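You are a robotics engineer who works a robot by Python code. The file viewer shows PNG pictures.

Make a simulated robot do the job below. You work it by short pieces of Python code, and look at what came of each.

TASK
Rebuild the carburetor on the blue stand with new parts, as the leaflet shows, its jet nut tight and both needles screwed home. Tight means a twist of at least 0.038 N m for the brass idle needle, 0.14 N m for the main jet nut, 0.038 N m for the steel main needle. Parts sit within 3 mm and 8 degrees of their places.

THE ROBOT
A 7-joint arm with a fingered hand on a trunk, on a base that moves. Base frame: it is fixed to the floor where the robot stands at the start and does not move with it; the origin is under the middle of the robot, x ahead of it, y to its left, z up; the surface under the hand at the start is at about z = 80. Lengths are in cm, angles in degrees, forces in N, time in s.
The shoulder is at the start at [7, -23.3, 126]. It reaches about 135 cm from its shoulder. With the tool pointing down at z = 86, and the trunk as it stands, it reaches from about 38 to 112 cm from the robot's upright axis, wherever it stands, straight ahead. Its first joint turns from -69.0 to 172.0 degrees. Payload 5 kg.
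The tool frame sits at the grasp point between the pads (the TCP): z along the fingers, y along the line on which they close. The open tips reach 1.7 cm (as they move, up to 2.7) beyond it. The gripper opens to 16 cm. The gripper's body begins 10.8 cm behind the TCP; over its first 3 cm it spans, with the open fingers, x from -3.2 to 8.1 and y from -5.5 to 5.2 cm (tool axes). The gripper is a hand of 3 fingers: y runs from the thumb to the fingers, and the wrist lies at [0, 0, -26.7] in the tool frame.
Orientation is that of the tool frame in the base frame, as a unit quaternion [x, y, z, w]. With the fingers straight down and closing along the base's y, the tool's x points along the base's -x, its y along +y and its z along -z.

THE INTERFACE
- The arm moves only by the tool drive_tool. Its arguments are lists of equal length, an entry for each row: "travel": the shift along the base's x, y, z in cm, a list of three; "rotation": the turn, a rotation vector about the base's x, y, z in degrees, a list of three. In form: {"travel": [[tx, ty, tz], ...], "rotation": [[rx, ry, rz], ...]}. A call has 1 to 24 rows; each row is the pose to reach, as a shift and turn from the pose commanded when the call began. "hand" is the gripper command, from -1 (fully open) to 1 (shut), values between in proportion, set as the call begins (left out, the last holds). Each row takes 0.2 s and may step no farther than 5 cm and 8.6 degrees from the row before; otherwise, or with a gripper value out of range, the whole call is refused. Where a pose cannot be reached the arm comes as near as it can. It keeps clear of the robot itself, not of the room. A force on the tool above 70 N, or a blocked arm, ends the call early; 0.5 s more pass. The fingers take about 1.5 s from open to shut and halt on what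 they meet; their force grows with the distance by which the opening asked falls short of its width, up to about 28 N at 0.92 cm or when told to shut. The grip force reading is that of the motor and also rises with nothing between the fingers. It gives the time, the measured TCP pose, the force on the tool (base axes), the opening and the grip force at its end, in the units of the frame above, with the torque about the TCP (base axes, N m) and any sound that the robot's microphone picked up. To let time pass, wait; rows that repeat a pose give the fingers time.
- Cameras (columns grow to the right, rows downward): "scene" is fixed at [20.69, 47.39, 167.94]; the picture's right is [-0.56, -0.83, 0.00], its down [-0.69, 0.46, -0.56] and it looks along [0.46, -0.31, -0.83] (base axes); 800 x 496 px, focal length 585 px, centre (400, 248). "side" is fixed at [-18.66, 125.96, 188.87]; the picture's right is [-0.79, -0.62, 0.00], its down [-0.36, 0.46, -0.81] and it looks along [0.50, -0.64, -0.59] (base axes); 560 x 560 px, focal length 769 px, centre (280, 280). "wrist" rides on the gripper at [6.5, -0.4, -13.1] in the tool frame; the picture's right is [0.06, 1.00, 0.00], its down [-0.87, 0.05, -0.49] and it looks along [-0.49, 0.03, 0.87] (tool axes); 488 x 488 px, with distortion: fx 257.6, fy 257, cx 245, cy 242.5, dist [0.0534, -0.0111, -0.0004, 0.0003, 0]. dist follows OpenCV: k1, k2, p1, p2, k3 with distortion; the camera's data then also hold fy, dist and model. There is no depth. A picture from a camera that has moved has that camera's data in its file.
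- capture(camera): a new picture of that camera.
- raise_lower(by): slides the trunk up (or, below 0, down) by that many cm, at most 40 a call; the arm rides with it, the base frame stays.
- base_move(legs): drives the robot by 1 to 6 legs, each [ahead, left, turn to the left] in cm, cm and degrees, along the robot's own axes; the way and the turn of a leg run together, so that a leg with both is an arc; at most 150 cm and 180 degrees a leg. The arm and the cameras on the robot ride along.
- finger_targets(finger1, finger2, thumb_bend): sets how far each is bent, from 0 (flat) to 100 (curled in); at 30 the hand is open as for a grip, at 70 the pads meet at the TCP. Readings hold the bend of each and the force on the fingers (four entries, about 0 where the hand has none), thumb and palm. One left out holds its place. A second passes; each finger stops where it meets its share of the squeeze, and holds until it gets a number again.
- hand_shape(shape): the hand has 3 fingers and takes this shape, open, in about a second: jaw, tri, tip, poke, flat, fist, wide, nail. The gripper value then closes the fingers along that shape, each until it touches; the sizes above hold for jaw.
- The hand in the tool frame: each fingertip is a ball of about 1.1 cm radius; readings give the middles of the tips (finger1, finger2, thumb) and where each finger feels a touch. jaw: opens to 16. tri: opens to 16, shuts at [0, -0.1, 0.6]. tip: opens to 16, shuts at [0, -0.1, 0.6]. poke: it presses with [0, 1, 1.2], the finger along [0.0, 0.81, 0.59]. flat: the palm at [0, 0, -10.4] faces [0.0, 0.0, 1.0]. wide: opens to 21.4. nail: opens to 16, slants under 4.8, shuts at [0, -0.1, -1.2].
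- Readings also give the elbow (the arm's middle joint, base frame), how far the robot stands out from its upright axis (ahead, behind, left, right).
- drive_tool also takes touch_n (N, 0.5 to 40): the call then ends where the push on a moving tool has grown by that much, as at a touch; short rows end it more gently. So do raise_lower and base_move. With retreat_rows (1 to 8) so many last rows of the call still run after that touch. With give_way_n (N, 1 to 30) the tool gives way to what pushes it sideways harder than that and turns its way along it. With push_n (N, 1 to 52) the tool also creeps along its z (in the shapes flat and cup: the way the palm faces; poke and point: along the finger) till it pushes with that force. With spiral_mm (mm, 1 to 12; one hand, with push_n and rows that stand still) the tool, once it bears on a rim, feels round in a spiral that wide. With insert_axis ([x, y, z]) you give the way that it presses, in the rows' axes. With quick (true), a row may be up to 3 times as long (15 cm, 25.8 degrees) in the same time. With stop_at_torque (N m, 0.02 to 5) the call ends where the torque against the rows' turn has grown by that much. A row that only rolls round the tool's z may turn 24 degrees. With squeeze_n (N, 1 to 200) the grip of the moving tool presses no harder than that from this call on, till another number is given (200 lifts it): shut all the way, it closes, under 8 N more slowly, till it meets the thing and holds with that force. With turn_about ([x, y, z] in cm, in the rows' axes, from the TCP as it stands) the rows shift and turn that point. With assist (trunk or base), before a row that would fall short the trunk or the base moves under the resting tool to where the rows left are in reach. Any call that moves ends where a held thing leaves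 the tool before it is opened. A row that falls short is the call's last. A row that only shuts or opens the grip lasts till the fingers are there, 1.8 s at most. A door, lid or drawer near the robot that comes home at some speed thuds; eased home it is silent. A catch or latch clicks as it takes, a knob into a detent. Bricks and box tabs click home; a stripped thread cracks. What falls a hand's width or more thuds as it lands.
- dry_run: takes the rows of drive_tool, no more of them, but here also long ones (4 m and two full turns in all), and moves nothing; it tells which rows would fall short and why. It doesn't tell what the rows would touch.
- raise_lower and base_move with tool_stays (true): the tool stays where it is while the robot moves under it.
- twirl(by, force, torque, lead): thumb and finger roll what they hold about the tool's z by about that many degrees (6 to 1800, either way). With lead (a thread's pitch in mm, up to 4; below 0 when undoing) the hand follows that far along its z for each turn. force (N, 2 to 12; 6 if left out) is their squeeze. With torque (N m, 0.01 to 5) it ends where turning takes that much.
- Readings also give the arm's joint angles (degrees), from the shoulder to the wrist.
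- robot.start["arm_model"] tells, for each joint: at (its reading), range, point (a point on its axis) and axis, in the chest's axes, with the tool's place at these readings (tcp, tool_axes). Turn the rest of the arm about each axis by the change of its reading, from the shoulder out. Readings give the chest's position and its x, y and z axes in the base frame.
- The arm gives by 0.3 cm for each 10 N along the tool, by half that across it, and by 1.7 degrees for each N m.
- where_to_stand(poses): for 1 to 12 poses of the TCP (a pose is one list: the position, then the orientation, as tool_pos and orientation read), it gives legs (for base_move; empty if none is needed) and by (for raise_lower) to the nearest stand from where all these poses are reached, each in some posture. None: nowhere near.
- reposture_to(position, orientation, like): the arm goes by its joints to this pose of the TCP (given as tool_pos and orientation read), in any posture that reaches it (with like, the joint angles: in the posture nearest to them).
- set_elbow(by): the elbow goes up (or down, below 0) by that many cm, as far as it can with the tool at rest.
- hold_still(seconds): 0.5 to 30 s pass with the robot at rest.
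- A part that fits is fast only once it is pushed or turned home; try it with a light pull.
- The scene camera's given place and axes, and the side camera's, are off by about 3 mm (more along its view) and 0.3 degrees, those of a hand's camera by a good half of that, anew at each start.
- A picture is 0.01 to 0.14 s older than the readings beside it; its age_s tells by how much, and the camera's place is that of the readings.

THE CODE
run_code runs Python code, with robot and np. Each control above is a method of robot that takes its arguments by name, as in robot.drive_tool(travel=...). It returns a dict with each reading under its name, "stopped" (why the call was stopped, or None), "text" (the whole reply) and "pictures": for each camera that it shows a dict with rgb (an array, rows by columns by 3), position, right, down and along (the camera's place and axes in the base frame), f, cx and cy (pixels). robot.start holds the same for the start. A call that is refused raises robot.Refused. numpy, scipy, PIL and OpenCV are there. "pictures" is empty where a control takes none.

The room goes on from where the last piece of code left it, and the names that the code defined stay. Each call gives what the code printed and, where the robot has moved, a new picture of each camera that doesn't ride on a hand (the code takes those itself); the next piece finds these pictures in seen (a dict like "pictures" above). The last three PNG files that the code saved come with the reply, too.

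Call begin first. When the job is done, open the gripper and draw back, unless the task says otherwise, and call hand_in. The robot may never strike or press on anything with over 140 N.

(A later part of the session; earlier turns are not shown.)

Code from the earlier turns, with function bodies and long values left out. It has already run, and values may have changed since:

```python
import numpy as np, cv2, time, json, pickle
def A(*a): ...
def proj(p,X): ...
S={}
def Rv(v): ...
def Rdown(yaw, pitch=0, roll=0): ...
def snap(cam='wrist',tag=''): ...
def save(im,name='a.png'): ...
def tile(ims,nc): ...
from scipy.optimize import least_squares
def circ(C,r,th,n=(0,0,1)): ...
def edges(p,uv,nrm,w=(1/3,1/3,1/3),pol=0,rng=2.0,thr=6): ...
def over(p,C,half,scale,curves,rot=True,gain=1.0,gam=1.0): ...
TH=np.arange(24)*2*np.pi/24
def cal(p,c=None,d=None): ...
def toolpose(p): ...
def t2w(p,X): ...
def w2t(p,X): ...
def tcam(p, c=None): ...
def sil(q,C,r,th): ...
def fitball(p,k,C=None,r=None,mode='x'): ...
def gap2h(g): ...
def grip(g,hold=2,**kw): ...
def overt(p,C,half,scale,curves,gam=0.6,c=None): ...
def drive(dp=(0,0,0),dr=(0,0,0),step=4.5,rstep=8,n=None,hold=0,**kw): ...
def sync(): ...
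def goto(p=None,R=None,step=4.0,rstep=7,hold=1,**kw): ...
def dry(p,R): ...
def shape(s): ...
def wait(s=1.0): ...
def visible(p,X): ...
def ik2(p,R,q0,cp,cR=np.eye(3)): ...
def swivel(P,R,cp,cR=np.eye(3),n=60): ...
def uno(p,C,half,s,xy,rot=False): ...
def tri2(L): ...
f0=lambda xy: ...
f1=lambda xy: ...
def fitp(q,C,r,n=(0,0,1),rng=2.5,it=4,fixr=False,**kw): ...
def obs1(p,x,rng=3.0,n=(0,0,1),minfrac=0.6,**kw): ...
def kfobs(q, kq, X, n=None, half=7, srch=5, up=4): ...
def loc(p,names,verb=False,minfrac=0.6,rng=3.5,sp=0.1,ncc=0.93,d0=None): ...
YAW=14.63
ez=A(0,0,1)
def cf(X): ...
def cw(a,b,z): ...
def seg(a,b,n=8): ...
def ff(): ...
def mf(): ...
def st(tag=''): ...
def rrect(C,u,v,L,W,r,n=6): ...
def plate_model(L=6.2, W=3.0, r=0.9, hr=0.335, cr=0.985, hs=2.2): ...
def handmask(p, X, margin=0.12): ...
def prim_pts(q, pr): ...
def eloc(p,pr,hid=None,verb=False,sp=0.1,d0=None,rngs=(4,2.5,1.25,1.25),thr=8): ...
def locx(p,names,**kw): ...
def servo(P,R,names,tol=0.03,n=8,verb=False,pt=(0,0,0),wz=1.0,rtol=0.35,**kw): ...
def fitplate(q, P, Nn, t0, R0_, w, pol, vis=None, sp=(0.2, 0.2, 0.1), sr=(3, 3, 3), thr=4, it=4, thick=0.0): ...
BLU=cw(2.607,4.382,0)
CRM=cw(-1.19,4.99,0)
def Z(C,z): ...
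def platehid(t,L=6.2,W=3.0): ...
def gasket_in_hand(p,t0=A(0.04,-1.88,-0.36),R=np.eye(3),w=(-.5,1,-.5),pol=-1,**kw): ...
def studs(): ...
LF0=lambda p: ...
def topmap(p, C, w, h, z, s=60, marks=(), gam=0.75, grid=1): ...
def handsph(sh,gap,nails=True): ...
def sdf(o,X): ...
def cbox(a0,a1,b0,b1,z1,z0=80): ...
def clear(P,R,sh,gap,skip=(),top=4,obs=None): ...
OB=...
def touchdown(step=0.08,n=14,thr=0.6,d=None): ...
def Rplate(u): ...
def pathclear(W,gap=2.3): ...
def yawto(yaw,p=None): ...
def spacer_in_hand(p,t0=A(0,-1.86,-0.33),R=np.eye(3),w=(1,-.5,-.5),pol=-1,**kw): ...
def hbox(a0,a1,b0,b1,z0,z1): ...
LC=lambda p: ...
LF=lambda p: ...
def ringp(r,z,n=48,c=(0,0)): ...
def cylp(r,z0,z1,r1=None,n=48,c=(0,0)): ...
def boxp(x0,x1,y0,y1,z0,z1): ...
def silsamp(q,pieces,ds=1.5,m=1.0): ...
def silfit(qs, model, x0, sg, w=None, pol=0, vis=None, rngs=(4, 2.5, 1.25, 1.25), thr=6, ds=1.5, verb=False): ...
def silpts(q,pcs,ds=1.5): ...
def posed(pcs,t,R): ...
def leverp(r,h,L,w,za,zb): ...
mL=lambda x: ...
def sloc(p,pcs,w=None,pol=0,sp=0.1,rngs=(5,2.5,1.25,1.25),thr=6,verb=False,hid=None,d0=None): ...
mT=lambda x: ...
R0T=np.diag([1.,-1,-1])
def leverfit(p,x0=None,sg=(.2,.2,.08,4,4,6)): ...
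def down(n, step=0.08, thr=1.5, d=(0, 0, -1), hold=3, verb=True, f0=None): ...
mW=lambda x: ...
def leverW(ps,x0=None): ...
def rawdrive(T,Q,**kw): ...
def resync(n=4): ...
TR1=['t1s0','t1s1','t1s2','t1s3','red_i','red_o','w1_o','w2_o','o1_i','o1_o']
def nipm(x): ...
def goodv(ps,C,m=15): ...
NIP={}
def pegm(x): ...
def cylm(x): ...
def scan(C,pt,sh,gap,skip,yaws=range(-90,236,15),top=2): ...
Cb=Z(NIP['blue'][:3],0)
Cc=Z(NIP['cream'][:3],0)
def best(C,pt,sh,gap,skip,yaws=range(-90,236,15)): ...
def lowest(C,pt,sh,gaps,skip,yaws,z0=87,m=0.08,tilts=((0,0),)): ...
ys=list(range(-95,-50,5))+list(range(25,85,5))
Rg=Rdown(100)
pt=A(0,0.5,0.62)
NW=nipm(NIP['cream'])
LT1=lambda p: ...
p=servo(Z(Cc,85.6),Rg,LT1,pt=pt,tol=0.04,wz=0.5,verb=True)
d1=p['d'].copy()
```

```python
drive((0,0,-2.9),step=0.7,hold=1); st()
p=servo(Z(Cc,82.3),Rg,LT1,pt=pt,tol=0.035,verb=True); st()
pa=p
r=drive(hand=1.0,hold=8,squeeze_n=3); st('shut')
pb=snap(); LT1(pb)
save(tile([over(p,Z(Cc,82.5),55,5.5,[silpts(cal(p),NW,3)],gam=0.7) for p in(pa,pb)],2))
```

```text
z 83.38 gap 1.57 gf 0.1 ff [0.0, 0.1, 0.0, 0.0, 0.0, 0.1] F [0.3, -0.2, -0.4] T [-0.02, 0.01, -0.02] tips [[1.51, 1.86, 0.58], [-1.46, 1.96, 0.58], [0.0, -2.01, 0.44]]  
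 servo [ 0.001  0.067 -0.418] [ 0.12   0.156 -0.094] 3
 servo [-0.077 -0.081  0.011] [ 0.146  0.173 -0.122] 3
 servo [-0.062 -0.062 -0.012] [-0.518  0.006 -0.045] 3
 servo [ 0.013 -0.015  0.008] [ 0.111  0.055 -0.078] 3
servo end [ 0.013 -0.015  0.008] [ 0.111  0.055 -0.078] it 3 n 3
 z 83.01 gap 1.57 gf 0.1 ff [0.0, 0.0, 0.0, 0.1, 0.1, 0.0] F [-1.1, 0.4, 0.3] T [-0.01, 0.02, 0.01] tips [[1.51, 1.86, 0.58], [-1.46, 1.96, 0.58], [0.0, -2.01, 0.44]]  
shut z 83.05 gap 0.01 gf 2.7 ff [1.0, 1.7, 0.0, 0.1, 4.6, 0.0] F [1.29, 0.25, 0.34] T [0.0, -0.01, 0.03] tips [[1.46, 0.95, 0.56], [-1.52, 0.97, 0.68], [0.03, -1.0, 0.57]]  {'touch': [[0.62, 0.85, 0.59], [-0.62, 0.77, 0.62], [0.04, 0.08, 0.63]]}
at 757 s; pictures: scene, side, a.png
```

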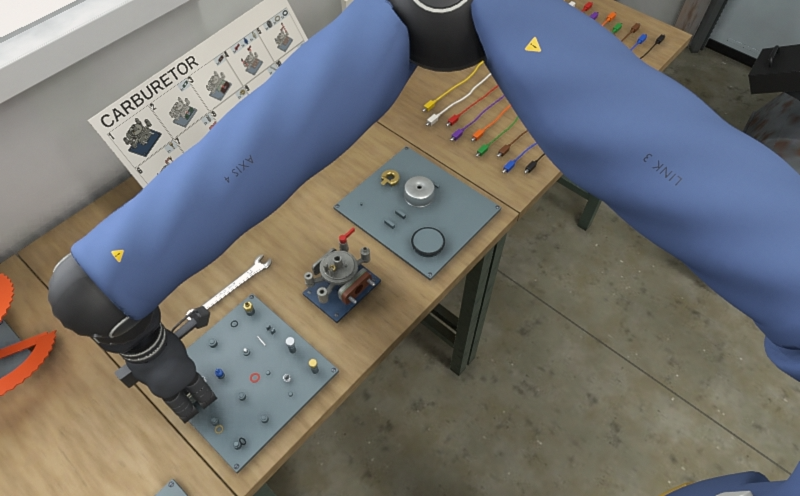

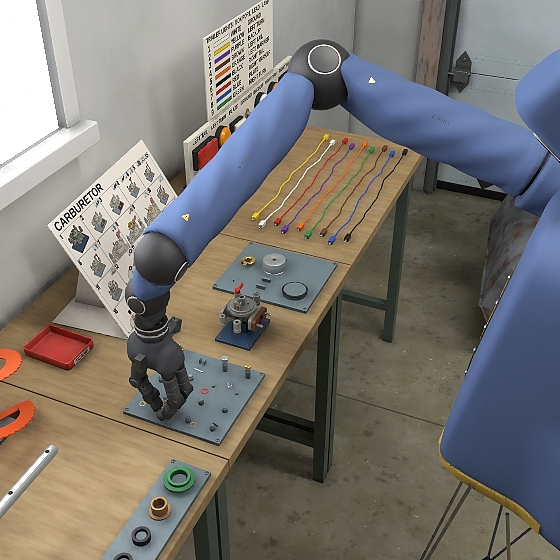

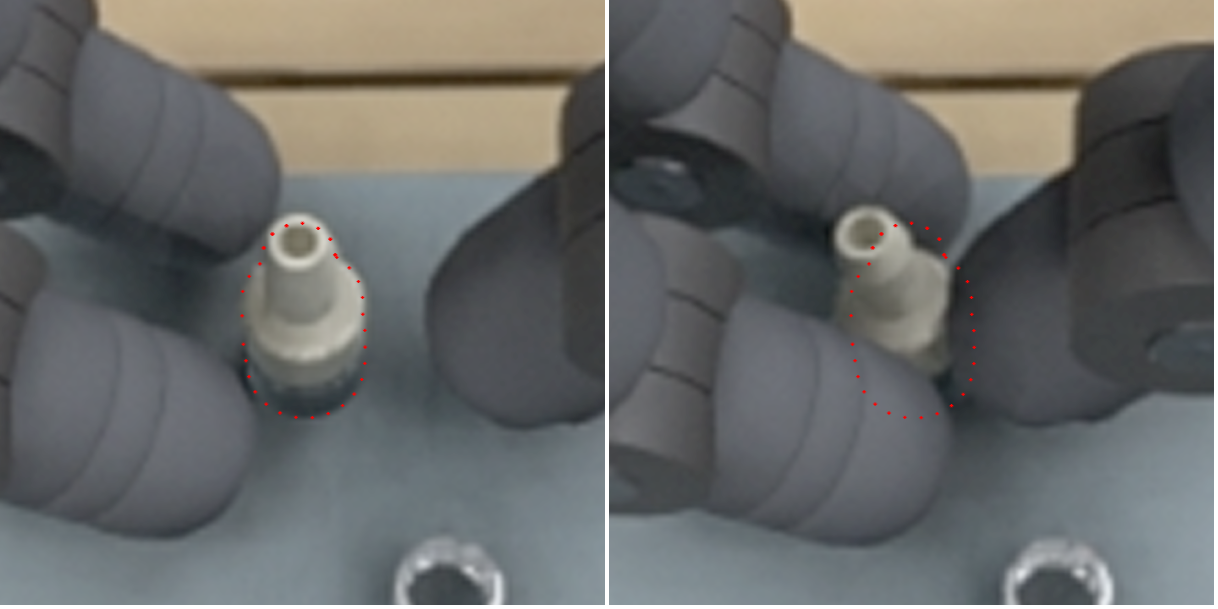

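```python
grip(1.3,hold=4); st('open')
p=servo(Z(Cc,82.3),Rg,LT1,pt=A(0,0.54,0.62),tol=0.035); pa=p
save(tile([over(p,Z(Cc,82.5),55,5.5,[silpts(cal(p),NW,3)],gam=0.7) for p in(pa,)],2))
```

```text
open z 83.03 gap 1.36 gf 0.0 ff [0.1, 0.1, 0.1, 0.0, 0.0, 0.0] F [0.49, 0.03, 0.06] T [0.04, 0.01, 0.01] tips [[1.5, 1.68, 0.59], [-1.51, 1.64, 0.59], [-0.02, -1.85, 0.51]]  
servo end [ 0.015 -0.012 -0.027] [ 0.038  0.118 -0.051] it 4 n 4
at 761 s; pictures: scene, side, a.png
```

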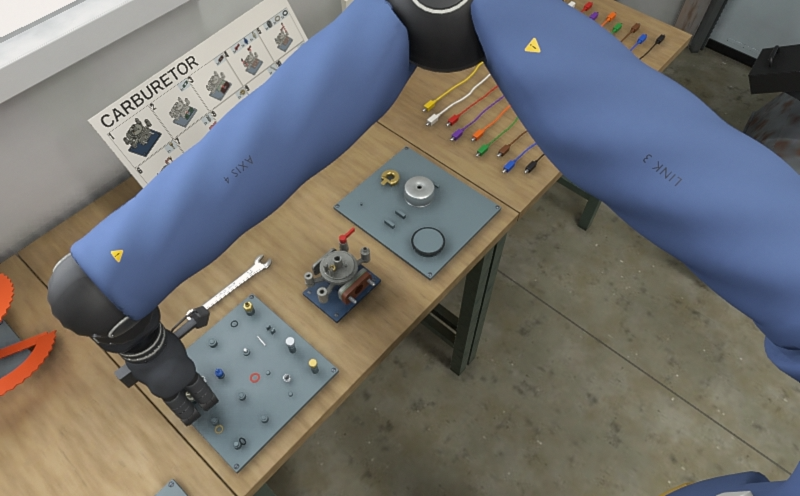

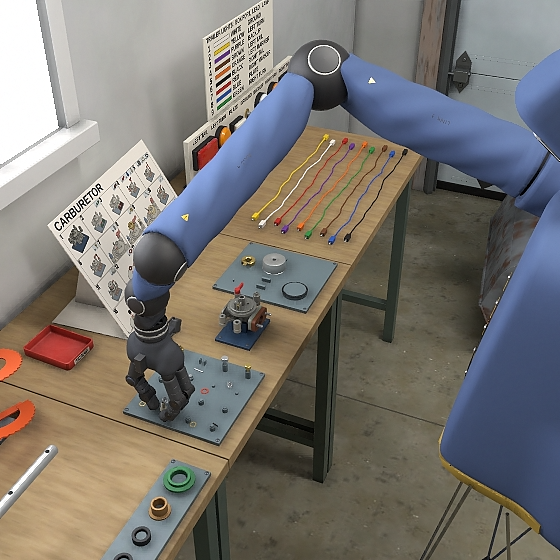

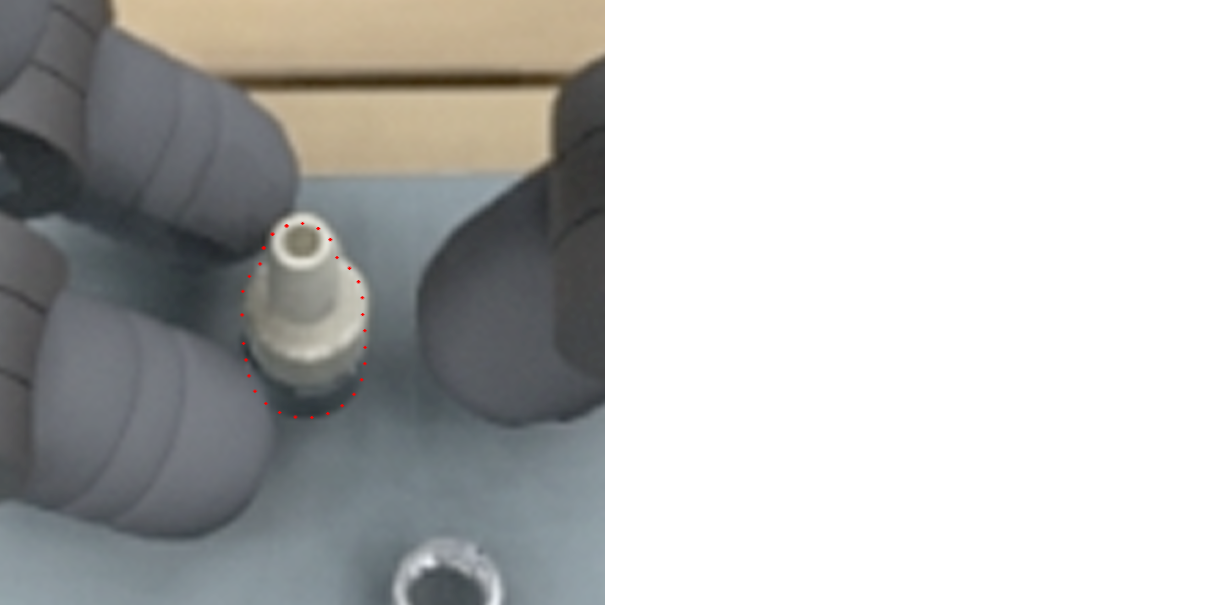

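```python
grip(0.55,hold=3); st('0.55'); grip(0.1,hold=4); st('0.1')
pb=snap(); LT1(pb)
src='''
def circfit(p,circs,x0,sg,R0_=None,rngs=(4,2.5,1.25,1.25),thr=5,verb=True,cyls=(),margin=0.03):
    # pose in the tool frame of a turned part, from its circles (r,z,part,kw) and the flanks of its cylinders (r,z0,z1,kw)
    q=tcam(p); x0=A(x0); x=x0.copy(); sg=A(sg); R0_=np.diag([1.,-1,-1]) if R0_ is None else R0_
    def W(x,P): return P@(Rv([x[3],x[4],0])@R0_).T+x[:3]
    for rg in rngs:
        o=(q['position']-x[:3])@(Rv([x[3],x[4],0])@R0_); a0=np.arctan2(o[1],o[0]); D=np.linalg.norm(o[:2]); PP=[];NN=[];EE=[]
        items=[]
        for r,z,part,kw in circs:
            m=int(np.clip(r*60,14,60)); th=np.arange(m)*2*np.pi/m; c=np.cos(th-a0)
            th=th if part=='all' else th[c>0.1] if part=='near' else th[c<-0.1] if part=='far' else th[part(th,c)]
            P=np.c_[r*np.cos(th),r*np.sin(th),np.full(len(th),z)]; items.append((P,np.c_[-np.sin(th),np.cos(th),0*th],P*A(1,1,0),kw))
        for r,z0,z1,kw in cyls:
            da=np.arccos(r/D); zz=np.linspace(z0,z1,max(2,int(abs(z1-z0)/0.15)))
            P=np.array([[r*np.cos(a0+s*da),r*np.sin(a0+s*da),z] for s in(1,-1) for z in zz]); items.append((P,np.tile(A(0,0,1),(len(P),1)),P*A(1,1,0),kw))
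        for P,T,O,kw in items:
            X=W(x,P); uv=proj(q,X); tg=proj(q,W(x,P+0.01*T))-uv; nr=np.c_[tg[:,1],-tg[:,0]]; nr/=np.linalg.norm(nr,axis=1)[:,None]
            nr*=np.sign(((proj(q,W(x,P+0.02*O))-uv)*nr).sum(1))[:,None]
            k=dict(w=None,thr=thr); k.update(kw); rr=min(rg,k.pop('rng',9)); e,ok,b=edges(q,uv,nr,rng=rr,**k); ok&=~handmask(p,X,margin)
            PP.append(P[ok]); NN.append(nr[ok]); EE.append(e[ok])
        P=np.concatenate(PP); N=np.concatenate(NN); E=np.concatenate(EE); sc_=0.7 if rg>2 else 0.25
        def f(y):
            r=((proj(q,W(x0+y*sg,P))-E)*N).sum(1)/sc_; return np.r_[np.sign(r)*np.sqrt(np.log1p(r*r)),y]
        s=least_squares(f,(x-x0)/sg); x=x0+s.x*sg
    r=((proj(q,W(x,P))-E)*N).sum(1); sd=np.sqrt(np.diag(np.linalg.inv(s.jac.T@s.jac)))*sg
    if verb: print('circfit',x,'sd',sd,'n',len(r),'inl',(abs(r)<0.4).sum())
    return x,dict(X=W(x,P),sd=sd,good=W(x,P)[abs(r)<0.4],R=Rv([x[3],x[4],0])@R0_)
GR=(1/3,1/3,1/3)
'''
open('lib17.py','w').write(src); exec(src)
# part frame: origin at the underside of the collar
CRMC=[(0.156,2.15,'all',dict(w=GR,pol=1,rng=2.5)),(0.30,2.15,'far',dict(w=GR,pol=-1)),(0.635,0.78,'far',dict(w=GR,pol=-1)),(0.635,0.0,'near',dict(w=GR,pol=-1))]
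for p in(pa,pb):
    x0=np.r_[w2t(p,Z(Cc,81.72)),0,0]; print(x0); x,inf=circfit(p,CRMC,x0,(.1,.1,.02,4,4),cyls=[(0.635,0.1,0.7,dict(w=GR,pol=-1))]); p['fit']=inf
save(tile([overt(p,A(0,0.5,0.3),40,7.5,[p['fit']['X']],gam=0.7) for p in(pa,pb)],2))
```

```text
0.55 z 83.02 gap 0.7 gf 0.0 ff [0.0, 0.0, 0.0, 0.0, 0.0, 0.0] F [0.03, -0.06, -0.07] T [-0.02, 0.0, -0.01] tips [[1.48, 1.28, 0.68], [-1.45, 1.43, 0.57], [-0.01, -1.5, 0.54]]  
0.1 z 83.03 gap 0.02 gf 3.2 ff [1.2, 1.5, 0.0, 0.0, 2.7, 0.0] F [0.19, -0.3, 0.07] T [0.03, -0.03, -0.03] tips [[1.52, 0.64, 0.62], [-1.53, 1.01, 0.59], [-0.01, -1.11, 0.5]]  {'touch': [[0.6, 0.62, 0.65], [-0.64, 0.75, 0.61], [-0.06, -0.05, 0.6]]}
[0.014 0.528 1.227 0.    0.   ]
circfit [-0.004  0.489  1.221 -0.363 -1.32 ] sd [0.011 0.006 0.019 0.278 0.288] n 57 inl 44
[0.009 0.552 1.241 0.    0.   ]
circfit [-0.06   0.594  1.238  3.517 -0.138] sd [0.018 0.011 0.02  0.366 0.459] n 33 inl 23
at 765 s; pictures: scene, side, a.png
```

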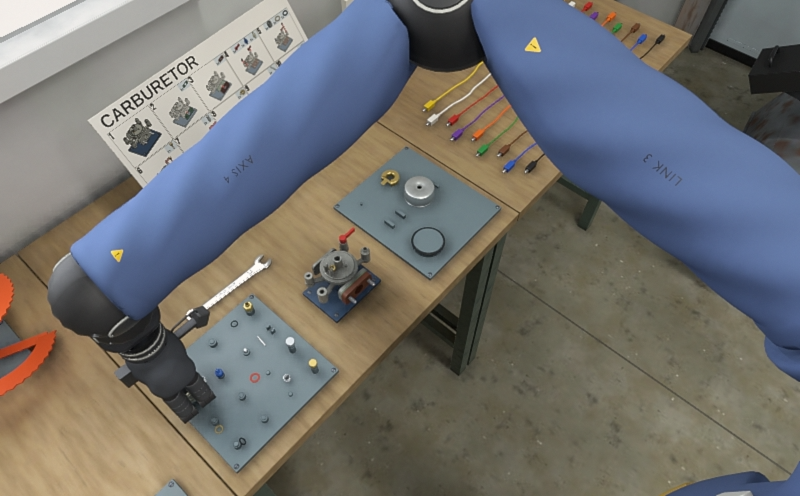

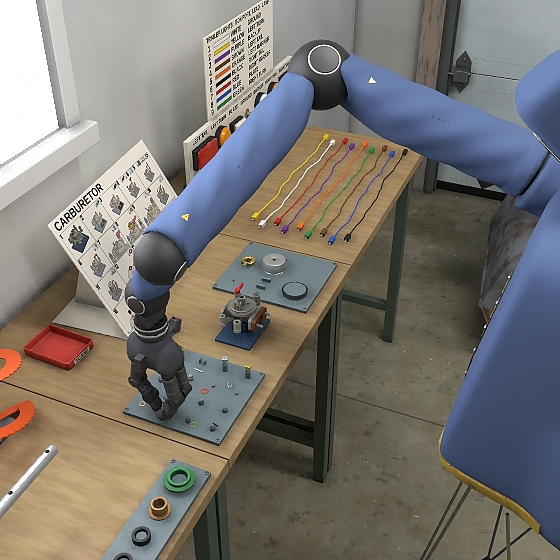

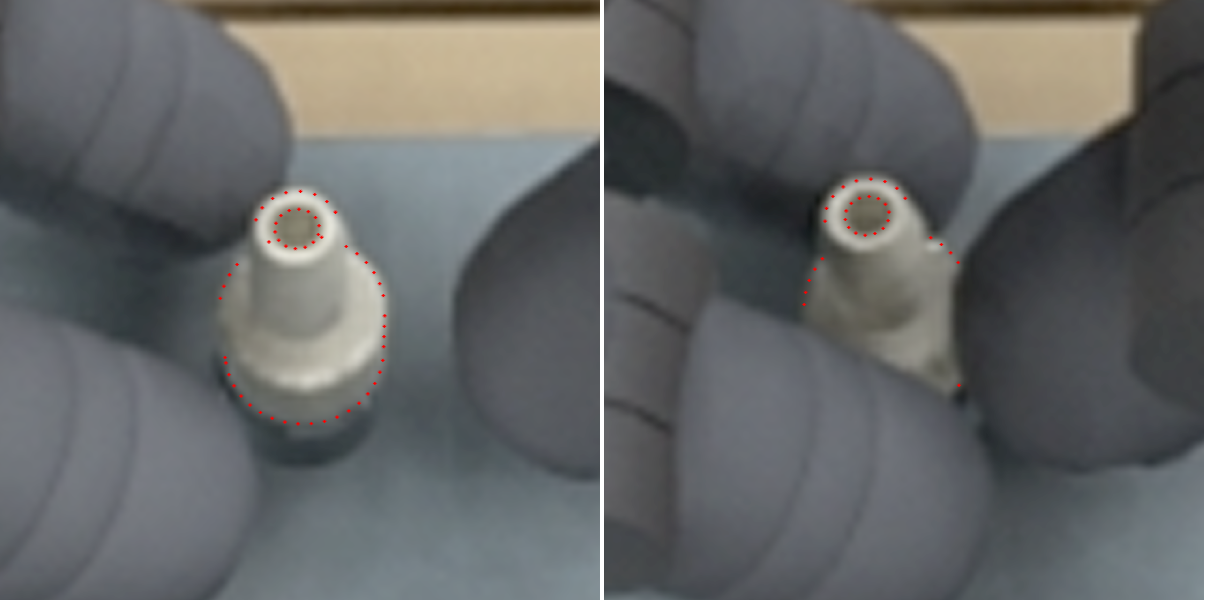

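```python
drive((0,0,0.5),step=0.15,hold=1); st('0.5'); drive((0,0,2.0),step=0.4,hold=2); st('up')
def crmfit(p,x0,sg=(.1,.1,.03,4,4)): return circfit(p,CRMC,x0,sg,cyls=[(0.635,0.1,0.7,dict(w=GR,pol=-1))])
p1=snap(); x1,i1=crmfit(p1,A(-0.03,0.6,1.24,3.5,0))
wait(2); st('w'); p2=snap(); x2,i2=crmfit(p2,x1)
save(tile([overt(p,A(0,0.5,0.3),40,7.5,[i['X']],gam=0.7) for p,i in((p1,i1),(p2,i2))],2))
```

```text
0.5 z 83.55 gap 0.02 gf 3.3 ff [1.0, 1.7, 0.1, 0.1, 2.3, 0.0] F [-0.6, -0.1, -0.4] T [0.0, 0.02, -0.04] tips [[1.52, 0.64, 0.62], [-1.55, 1.13, 0.55], [-0.03, -0.99, 0.54]]  {'touch': [[0.62, 0.57, 0.63], [-0.69, 0.72, 0.55], [0.03, 0.03, 0.64]]}
up z 85.48 gap 0.02 gf 2.6 ff [1.1, 1.8, 0.1, 0.1, 2.3, 0.1] F [-0.12, 0.05, 0.25] T [0.01, 0.01, 0.01] tips [[1.52, 0.64, 0.62], [-1.55, 1.13, 0.55], [-0.03, -0.99, 0.54]]  {'touch': [[0.61, 0.58, 0.65], [-0.73, 0.74, 0.55], [-0.13, 0.03, 0.52]]}
circfit [-0.01   0.517  1.238  6.524  1.06 ] sd [0.024 0.014 0.029 0.459 0.577] n 30 inl 19
w z 85.48 gap 0.02 gf 2.6 ff [1.2, 1.8, 0.0, 0.0, 2.4, 0.0] F [0.05, 0.11, -0.16] T [0.03, 0.0, 0.0] tips [[1.52, 0.64, 0.62], [-1.55, 1.13, 0.55], [-0.03, -0.99, 0.54]]  {'touch': [[0.68, 0.57, 0.62], [-0.67, 0.6, 0.62], [-0.07, 0.02, 0.56]]}
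circfit [-0.077  0.509  1.231  6.737 -0.964] sd [0.025 0.013 0.029 0.417 0.56 ] n 31 inl 19
at 769 s; pictures: scene, side, a.png
```

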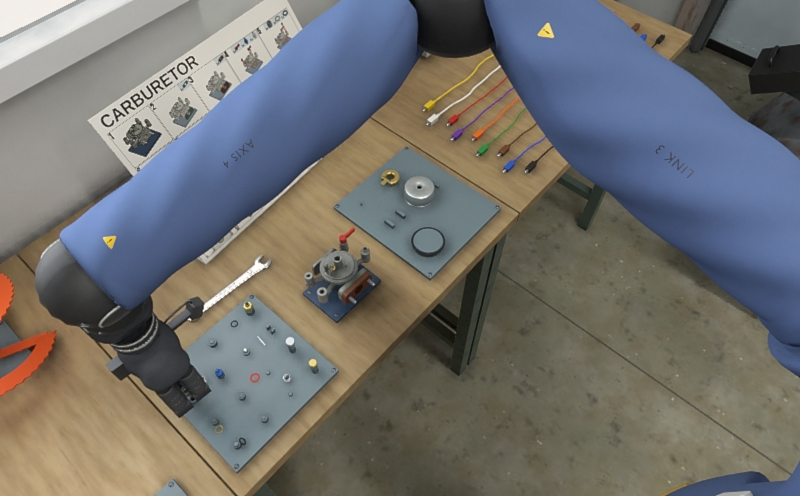

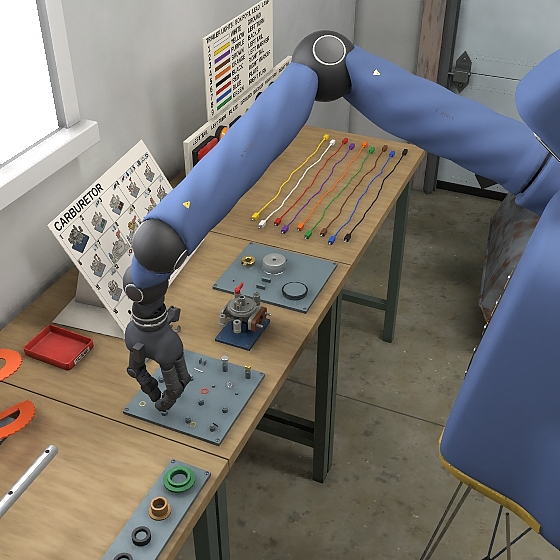

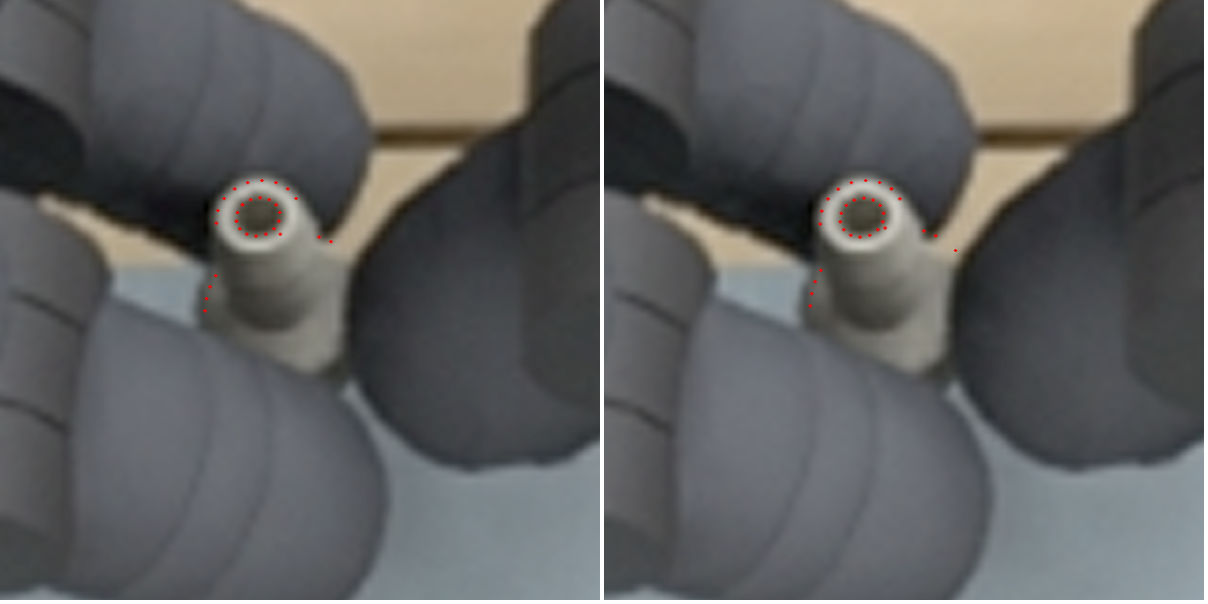

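```python
goto(Z(S['cp'],90)); goto(cw(0,20,90),Rdown(88)); st()
CW_=(0.9,0.3,-0.8)
CRMC=[(0.156,2.15,'all',dict(w=GR,pol=1,rng=2.5)),(0.30,2.15,'far',dict(w=GR,pol=-1)),(0.635,0.78,'far',dict(w=(1,0,-1),pol=-1,thr=3)),(0.635,0.0,'near',dict(w=(1,0,-1),pol=-1,thr=3))]
def crmfit(p,x0,sg=(.1,.1,.03,4,4)): return circfit(p,CRMC,x0,sg,cyls=[(0.635,0.1,0.7,dict(w=(1,0,-1),pol=-1,thr=3))])
p1=snap(); x1,i1=crmfit(p1,A(-0.05,0.62,1.24,3.5,0)); print(crmfit(pa,A(0.01,0.53,1.23,0,0))[0],crmfit(pb,A(0.01,0.6,1.24,3,0))[0])
def cwire(x,L=((0.635,0),(0.635,0.78),(0.35,0.85),(0.30,2.15))): return [ringp(r,z,20)@(Rv([x[3],x[4],0])@R0T).T+x[:3] for r,z in L]
save(tile([overt(p1,A(0,0.5,0.3),32,10,c,gam=0.7) for c in([i1['X']],cwire(x1))],2))
```

```text
z 89.8 gap 0.02 gf 3.1 ff [1.3, 1.9, 0.0, 0.0, 2.3, 0.0] F [-0.3, 0.4, -0.6] T [0.0, 0.02, 0.0] tips [[1.52, 0.64, 0.62], [-1.55, 1.13, 0.55], [-0.03, -0.99, 0.54]]  {'touch': [[0.61, 0.56, 0.5], [-0.65, 0.7, 0.57], [-0.13, 0.0, 0.61]]}
circfit [-0.015  0.631  1.238  3.409  0.66 ] sd [0.022 0.012 0.029 0.383 0.473] n 30 inl 21
circfit [-0.061  0.477  1.24   0.083 -2.626] sd [0.016 0.007 0.028 0.294 0.334] n 53 inl 37
circfit [-0.047  0.609  1.232  3.093  0.118] sd [0.023 0.01  0.029 0.36  0.489] n 31 inl 22
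[-0.061  0.477  1.24   0.083 -2.626] [-0.047  0.609  1.232  3.093  0.118]
at 772 s; pictures: scene, side, a.png
```

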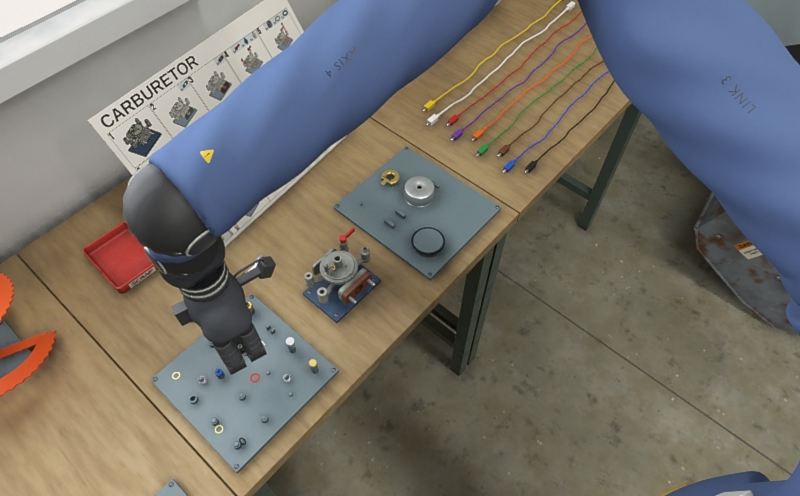

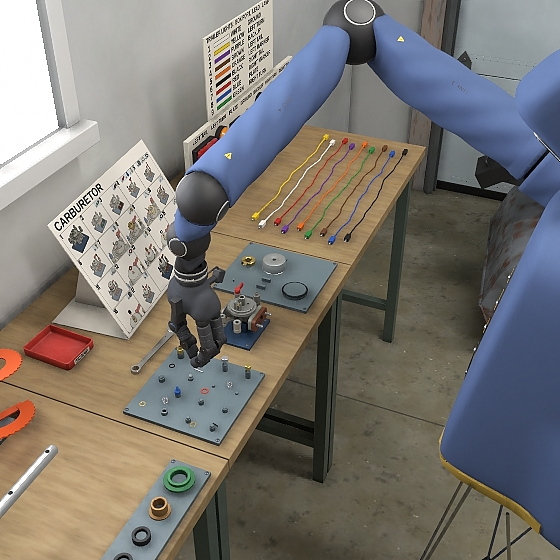

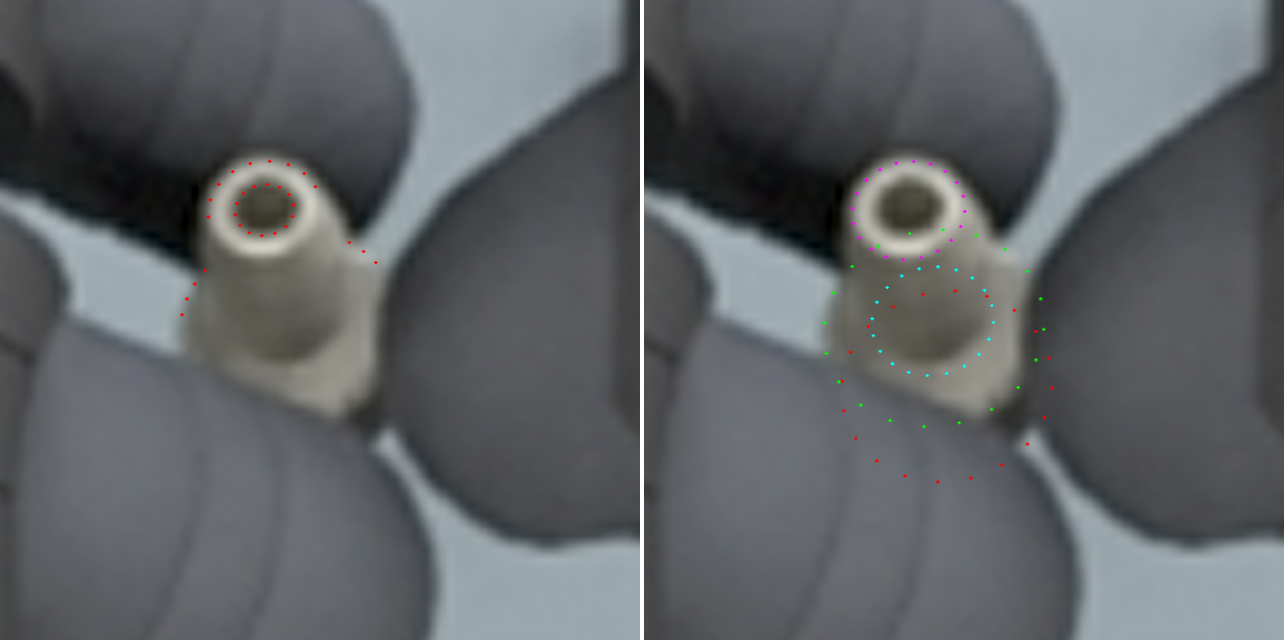

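```python
def level(x,yaw):
    # tool orientation that sets upright a part whose tilt in the tool frame is x[3:5]
    return Rdown(yaw)@Rv([x[3],x[4],0]).T
xh=A(-0.035,0.63,1.24,3.2,0.2); Rl=level(xh,88); print(Rl@Rv([xh[3],xh[4],0])@R0T@ez)
for z in(87.3,87.1,87.0): print(z,[clear(Z(CRM,z)-Rl@xh[:3],Rl,'tip',g,top=2) for g in(0,1.0)])
goto(Z(S['cp'],93)); goto(Z(CRM,91)-Rl@xh[:3],Rl); goto(Z(CRM,89)-Rl@xh[:3],Rl,step=1.5)
p=servo(Z(CRM,88.2),Rl,LC,pt=xh[:3],tol=0.04,wz=0.5,verb=True); st(); print(p['sd'])
save(over(p,Z(CRM,87.5),110,4,[p['eX'],circ(Z(CRM,86.75),0.392,TH)]+[t2w(p,c) for c in cwire(xh,((0.35,-0.75),(0.156,2.15)))],gam=0.8))
```

```text
[ 0. -0.  1.]
87.3 [[(0.21, 'pCRM', 1), (0.3, 'rim', 0)], [(0.25, 'pBLU', 2), (0.35, 'flange', 0)]]
87.1 [[(0.19, 'rim', 0), (0.2, 'pCRM', 1)], [(0.09, 'pBLU', 2), (0.19, 'flange', 0)]]
87.0 [[(0.12, 'pCRM', 1), (0.14, 'rim', 0)], [(0.02, 'pBLU', 2), (0.14, 'flange', 0)]]
 servo [ 0.031  0.086 -0.664] [ 0.096  0.284 -0.102] 13
 servo [ 0.004 -0.061 -0.097] [ 0.104  0.228 -0.159] 11
 servo [-0.01  -0.048  0.047] [-0.16  -0.296 -0.175] 11
 servo [-0.031 -0.016  0.031] [-0.043  0.02   0.4  ] 11
 servo [ 0.027 -0.005 -0.055] [-0.052  0.051 -0.19 ] 12
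servo end [ 0.027 -0.005 -0.055] [-0.052  0.051 -0.19 ] it 4 n 12
 z 89.4 gap 0.02 gf 2.4 ff [1.2, 1.8, 0.1, 0.0, 2.2, 0.0] F [0.6, 1.0, 0.2] T [0.02, -0.04, -0.02] tips [[1.52, 0.64, 0.62], [-1.55, 1.13, 0.55], [-0.03, -0.99, 0.54]]  {'touch': [[0.55, 0.58, 0.61], [-0.65, 0.69, 0.57], [-0.08, -0.04, 0.48]]}
[0.012 0.012 0.011]
at 777 s; pictures: scene, side, a.png
```

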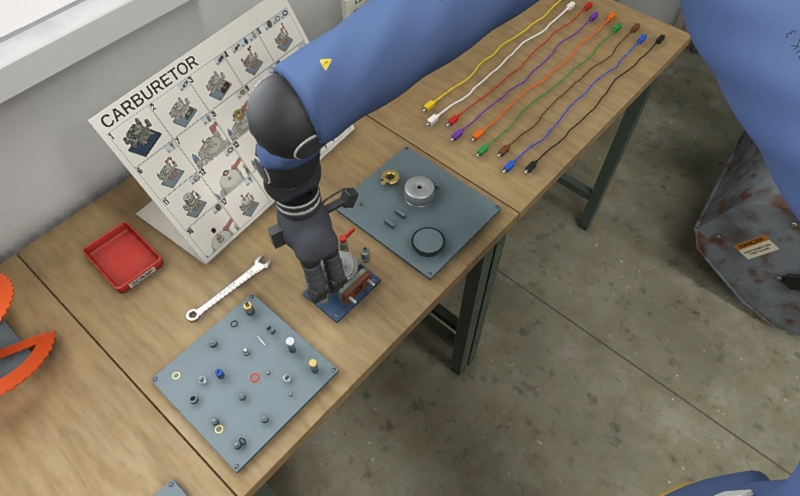

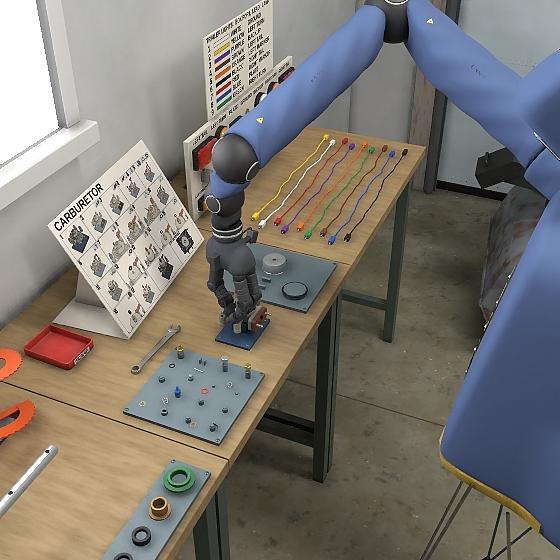

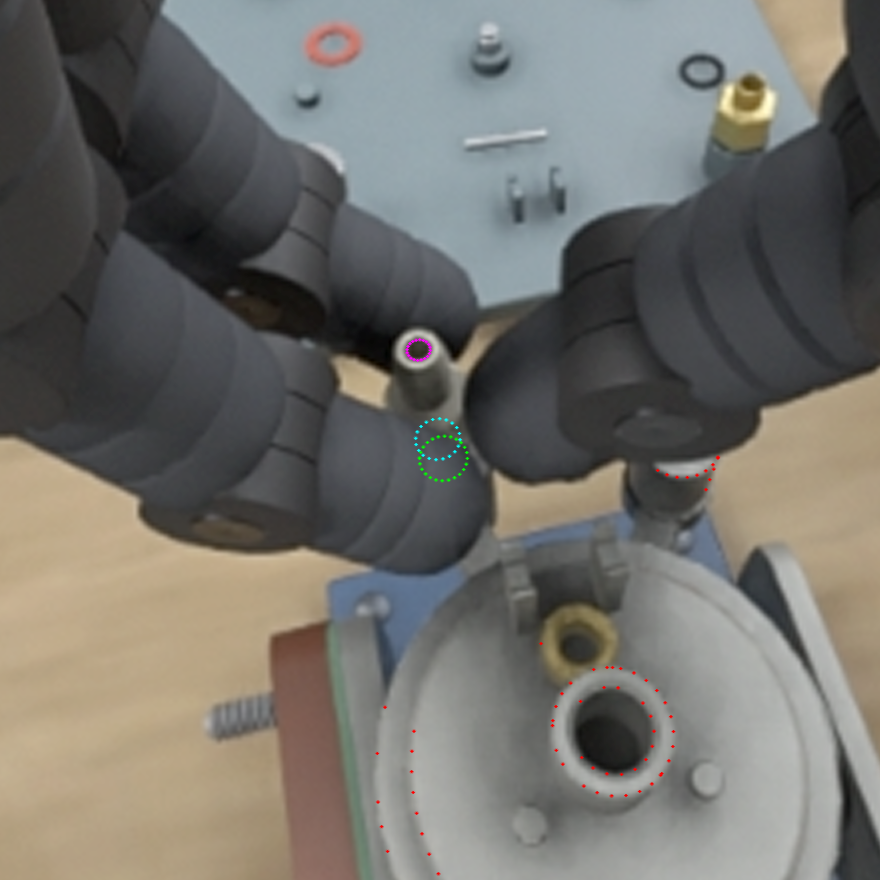

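```python
drive((0,0,-0.5),step=0.25,hold=1)
p=servo(Z(CRM,87.7),Rl,LC,pt=xh[:3],tol=0.03,wz=0.4,verb=True)
def nozzle(p,x,r=0.156,h=2.15,pol=1):
    C=x[:3]+Rv([x[3],x[4],0])@R0T@A(0,0,h); y,g=fitp(tcam(p),C,r,pol=pol); return (y[:3]-C,g) if y is not None else None
print(nozzle(p,xh))
for i in range(3):
    k=down(2,0.11,1.2); p=snap(); LC(p); print(t2w(p,xh[:3])-CRM,nozzle(p,xh))
    if k is not None: break
st()
save(over(p,Z(CRM,87.5),70,6,[circ(Z(CRM,86.75),0.392,TH)]+[t2w(p,c) for c in cwire(xh,((0.35,-0.75),(0.156,2.15)))],gam=0.7))
```

```text
servo [ 0.038 -0.045 -0.049] [-0.246  0.028 -0.203] 12
 servo [ 0.025  0.014 -0.001] [ 0.139 -0.2   -0.225] 11
servo end [ 0.025  0.014 -0.001] [ 0.139 -0.2   -0.225] it 1 n 11
(array([-0.009,  0.011,  0.   ]), np.float64(1.0))
0 cz 88.87 z 88.75 dF [ 0.3  0.  -0.2] ff [1.2, 1.8, 2.2] gap 0.02  
1 cz 88.76 z 88.69 dF [-0.2  0.5  0.6] ff [0.9, 2.0, 2.4] gap 0.02  
[-0.062 -0.006 87.49 ] (array([-0.011,  0.04 ,  0.   ]), np.float64(1.0))
0 cz 88.65 z 88.41 dF [-0.1  0.2 -0.6] ff [1.1, 1.8, 2.3] gap 0.02  
1 cz 88.54 z 88.46 dF [-0.   0.4 -0.4] ff [1.0, 2.2, 2.1] gap 0.02  
[ 0.016 -0.035 87.245] (array([0.02 , 0.028, 0.   ]), np.float64(1.0))
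0 cz 88.43 z 88.34 dF [ 0.2 -0.9  0. ] ff [1.1, 2.0, 2.2] gap 0.02  
1 cz 88.32 z 88.34 dF [ 0.4 -0.4 -0.3] ff [1.0, 2.0, 2.3] gap 0.02  
[-0.046 -0.012 87.125] (array([0.014, 0.053, 0.   ]), np.float64(1.0))
 z 88.34 gap 0.02 gf 3.0 ff [1.0, 2.0, 0.1, 0.1, 2.3, 0.1] F [0.54, 0.55, 0.17] T [-0.02, -0.04, -0.02] tips [[1.52, 0.64, 0.62], [-1.5, 1.02, 0.58], [-0.03, -0.99, 0.54]]  {'touch': [[0.66, 0.74, 0.51], [-0.72, 0.7, 0.57], [-0.09, -0.01, 0.65]]}
at 787 s; pictures: scene, side, a.png
```

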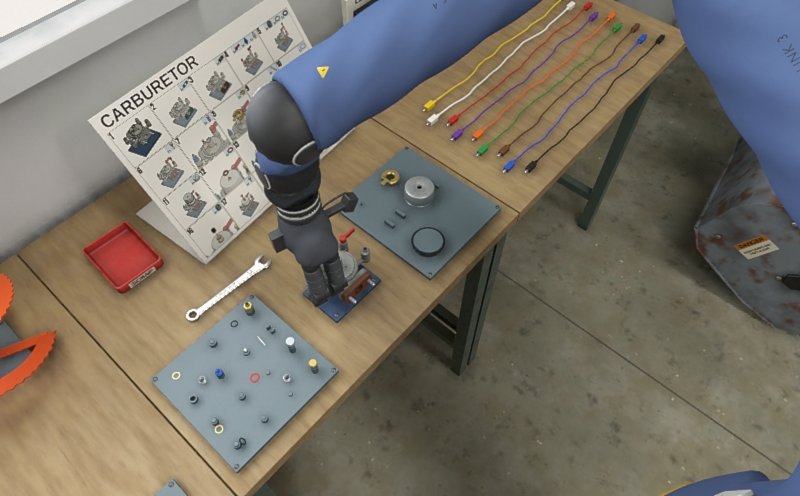

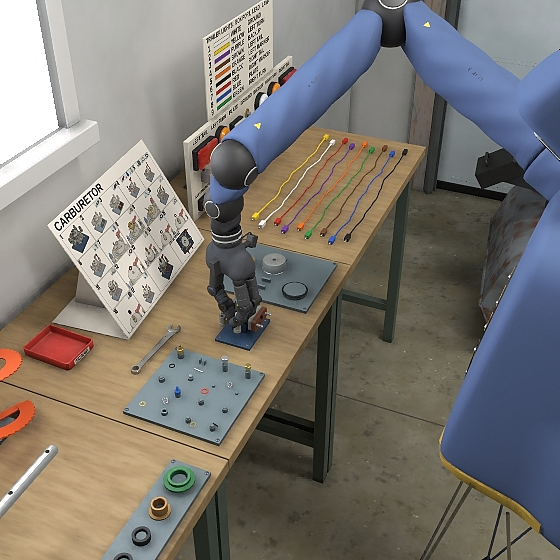

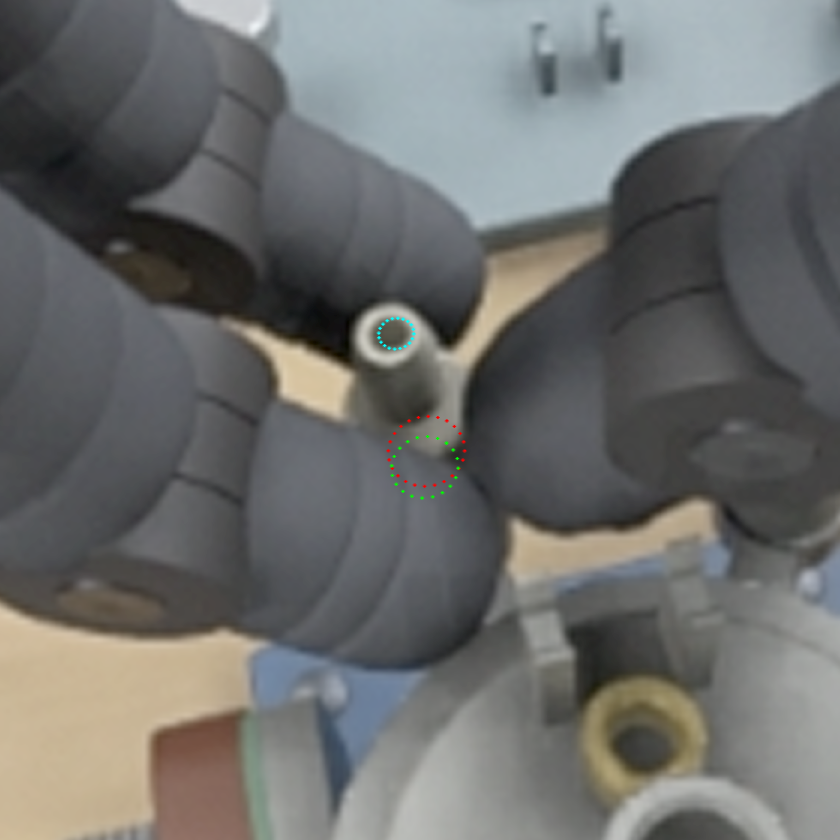

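```python
k=down(1,0.1,1.2); grip(0.9,hold=4); st('open')
p0=snap(); LC(p0)
drive((0,0,3.2),step=0.5,hold=1); st(); grip(5)
p=snap(); LC(p)
def nipW(ps,C,z0,circs,cyl):
    o=[]
    for p in ps:
        t,R=toolpose(p); x0=np.r_[w2t(p,Z(C,z0)),0,0]; x,inf=circfit(p,circs,x0,(.03,.03,.3,2,2),R0_=R.T,cyls=cyl,verb=False); print('nipple at',t2w(p,x[:3])-Z(C,86.75),'tilt',x[3:],'sd',inf['sd']); p['fit']=inf
nipW([p],CRM,86.85,CRMC,[(0.635,0.1,0.7,dict(w=(1,0,-1),pol=-1,thr=3))])
save(tile([over(q,Z(CRM,87.5),50,6,[circ(Z(CRM,86.75),0.765,TH),circ(Z(CRM,86.75+2.15),0.156,TH[::2])],gam=0.7) for q in(p0,p)],2))
```

```text
0 cz 88.22 z 88.15 dF [-0.4  0.2  0.1] ff [1.7, 2.1, 2.2] gap 0.02  
open z 88.1 gap 0.82 gf 0.0 ff [0.1, 0.1, 0.1, 0.0, 0.0, 0.0] F [-0.03, 0.46, -0.09] T [-0.03, -0.01, -0.02] tips [[1.56, 1.4, 0.62], [-1.49, 1.49, 0.63], [0.01, -1.55, 0.47]]  
 z 91.33 gap 0.83 gf 0.1 ff [0.0, 0.1, 0.0, 0.0, 0.0, 0.0] F [-0.8, 1.1, -0.1] T [0.0, 0.01, -0.02] tips [[1.56, 1.4, 0.62], [-1.49, 1.49, 0.63], [0.01, -1.55, 0.47]]  
nipple at [-0.031  0.016  0.419] tilt [-2.841 -5.385] sd [0.027 0.013 0.086 0.397 0.421]
at 794 s; pictures: scene, side, a.png
```

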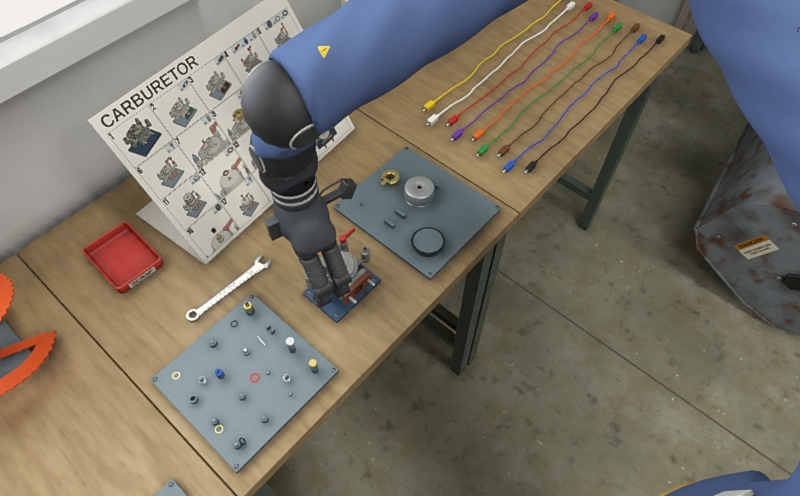

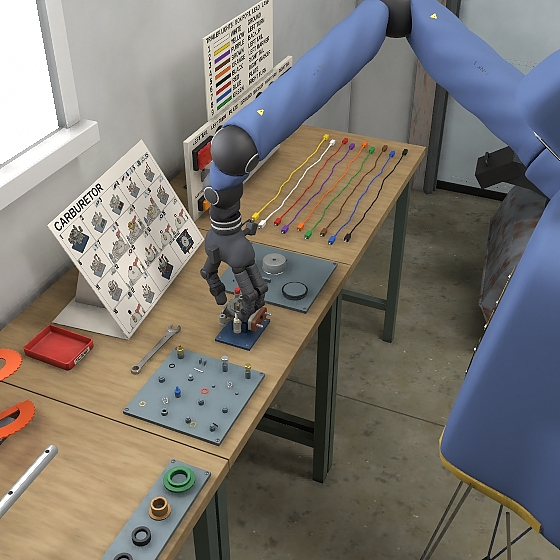

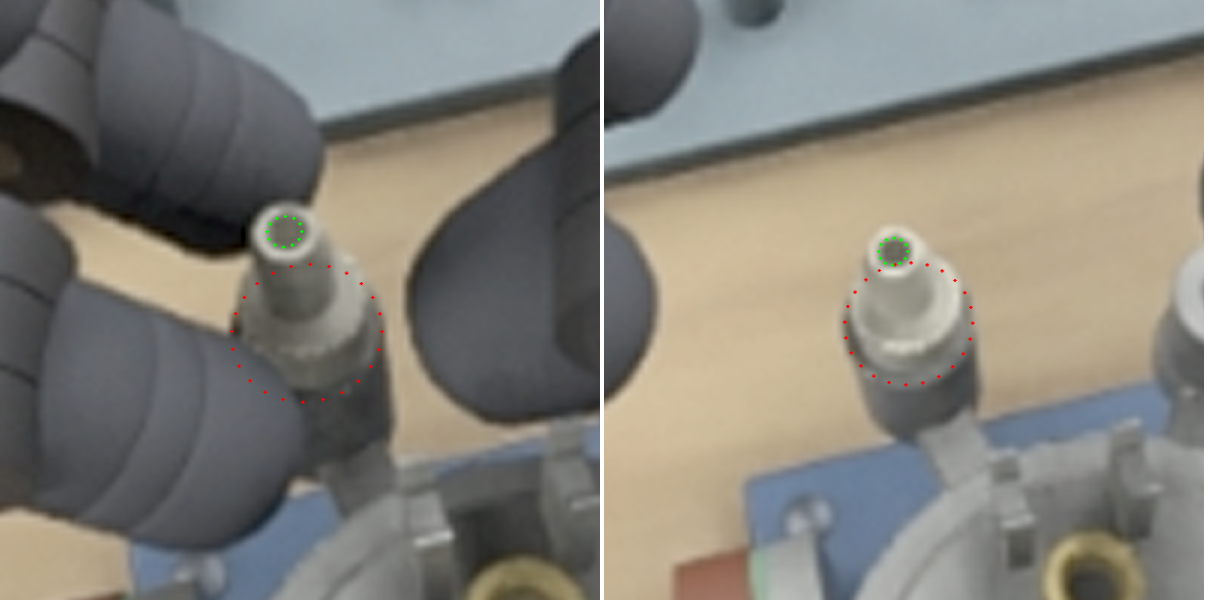

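```python
OB['crmC']=('cyl',CRM,0.64,87.55); OB['crmN']=('cyl',CRM,0.36,88.92); OB.pop('cB'); OB.pop('cN')
goto(Z(S['cp'],93)); goto(cw(1,21,90),Rdown(97))
for g in(0.45,0.35,0.25,0.18,0.1,0.0):
    grip(1.3,hold=2); grip(g,hold=5); r=S['r']; print(g,r['finger_gap'],r['gripper_force'],r['fingertips'],ff(),r.get('finger bends',{k:v for k,v in r.items() if 'bend' in k}))
grip(1.5)
```

```text
0.45 0.47 0.0 [[1.48, 1.32, 0.62], [-1.48, 1.24, 0.55], [0.06, -1.49, 0.49]] [0.1, 0.0, 0.0, 0.0, 0.0, 0.0] {'bend': [69.0, 69.0, 69.0]}
0.35 0.5 0.0 [[1.5, 1.34, 0.57], [-1.46, 1.18, 0.58], [0.02, -1.38, 0.49]] [0.0, 0.0, 0.0, 0.0, 0.0, 0.1] {'bend': [69.0, 69.0, 69.0]}
0.25 0.0 3.5 [[1.55, 0.85, 0.57], [-1.54, 0.61, 0.56], [-0.11, -0.6, 0.4]] [0.1, 0.0, 0.0, 0.0, 0.0, 0.0] {'bend': [71.0, 71.0, 70.0]}
0.18 0.0 2.4 [[1.49, 0.59, 0.63], [-1.49, 0.52, 0.64], [0.08, -0.89, 0.41]] [0.0, 0.0, 0.0, 0.0, 0.0, 0.0] {'bend': [71.0, 71.0, 70.0]}
0.1 0.01 2.6 [[1.46, 0.76, 0.64], [-1.51, 0.62, 0.65], [-0.01, -0.82, 0.39]] [0.0, 0.0, 0.0, 0.0, 0.0, 0.1] {'bend': [71.0, 71.0, 70.0]}
0.0 0.01 3.1 [[1.54, 0.7, 0.61], [-1.53, 0.67, 0.58], [0.06, -0.8, 0.38]] [0.0, 0.0, 0.0, 0.1, 0.1, 0.0] {'bend': [71.0, 71.0, 70.0]}
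at 817 s; pictures: scene, side
```

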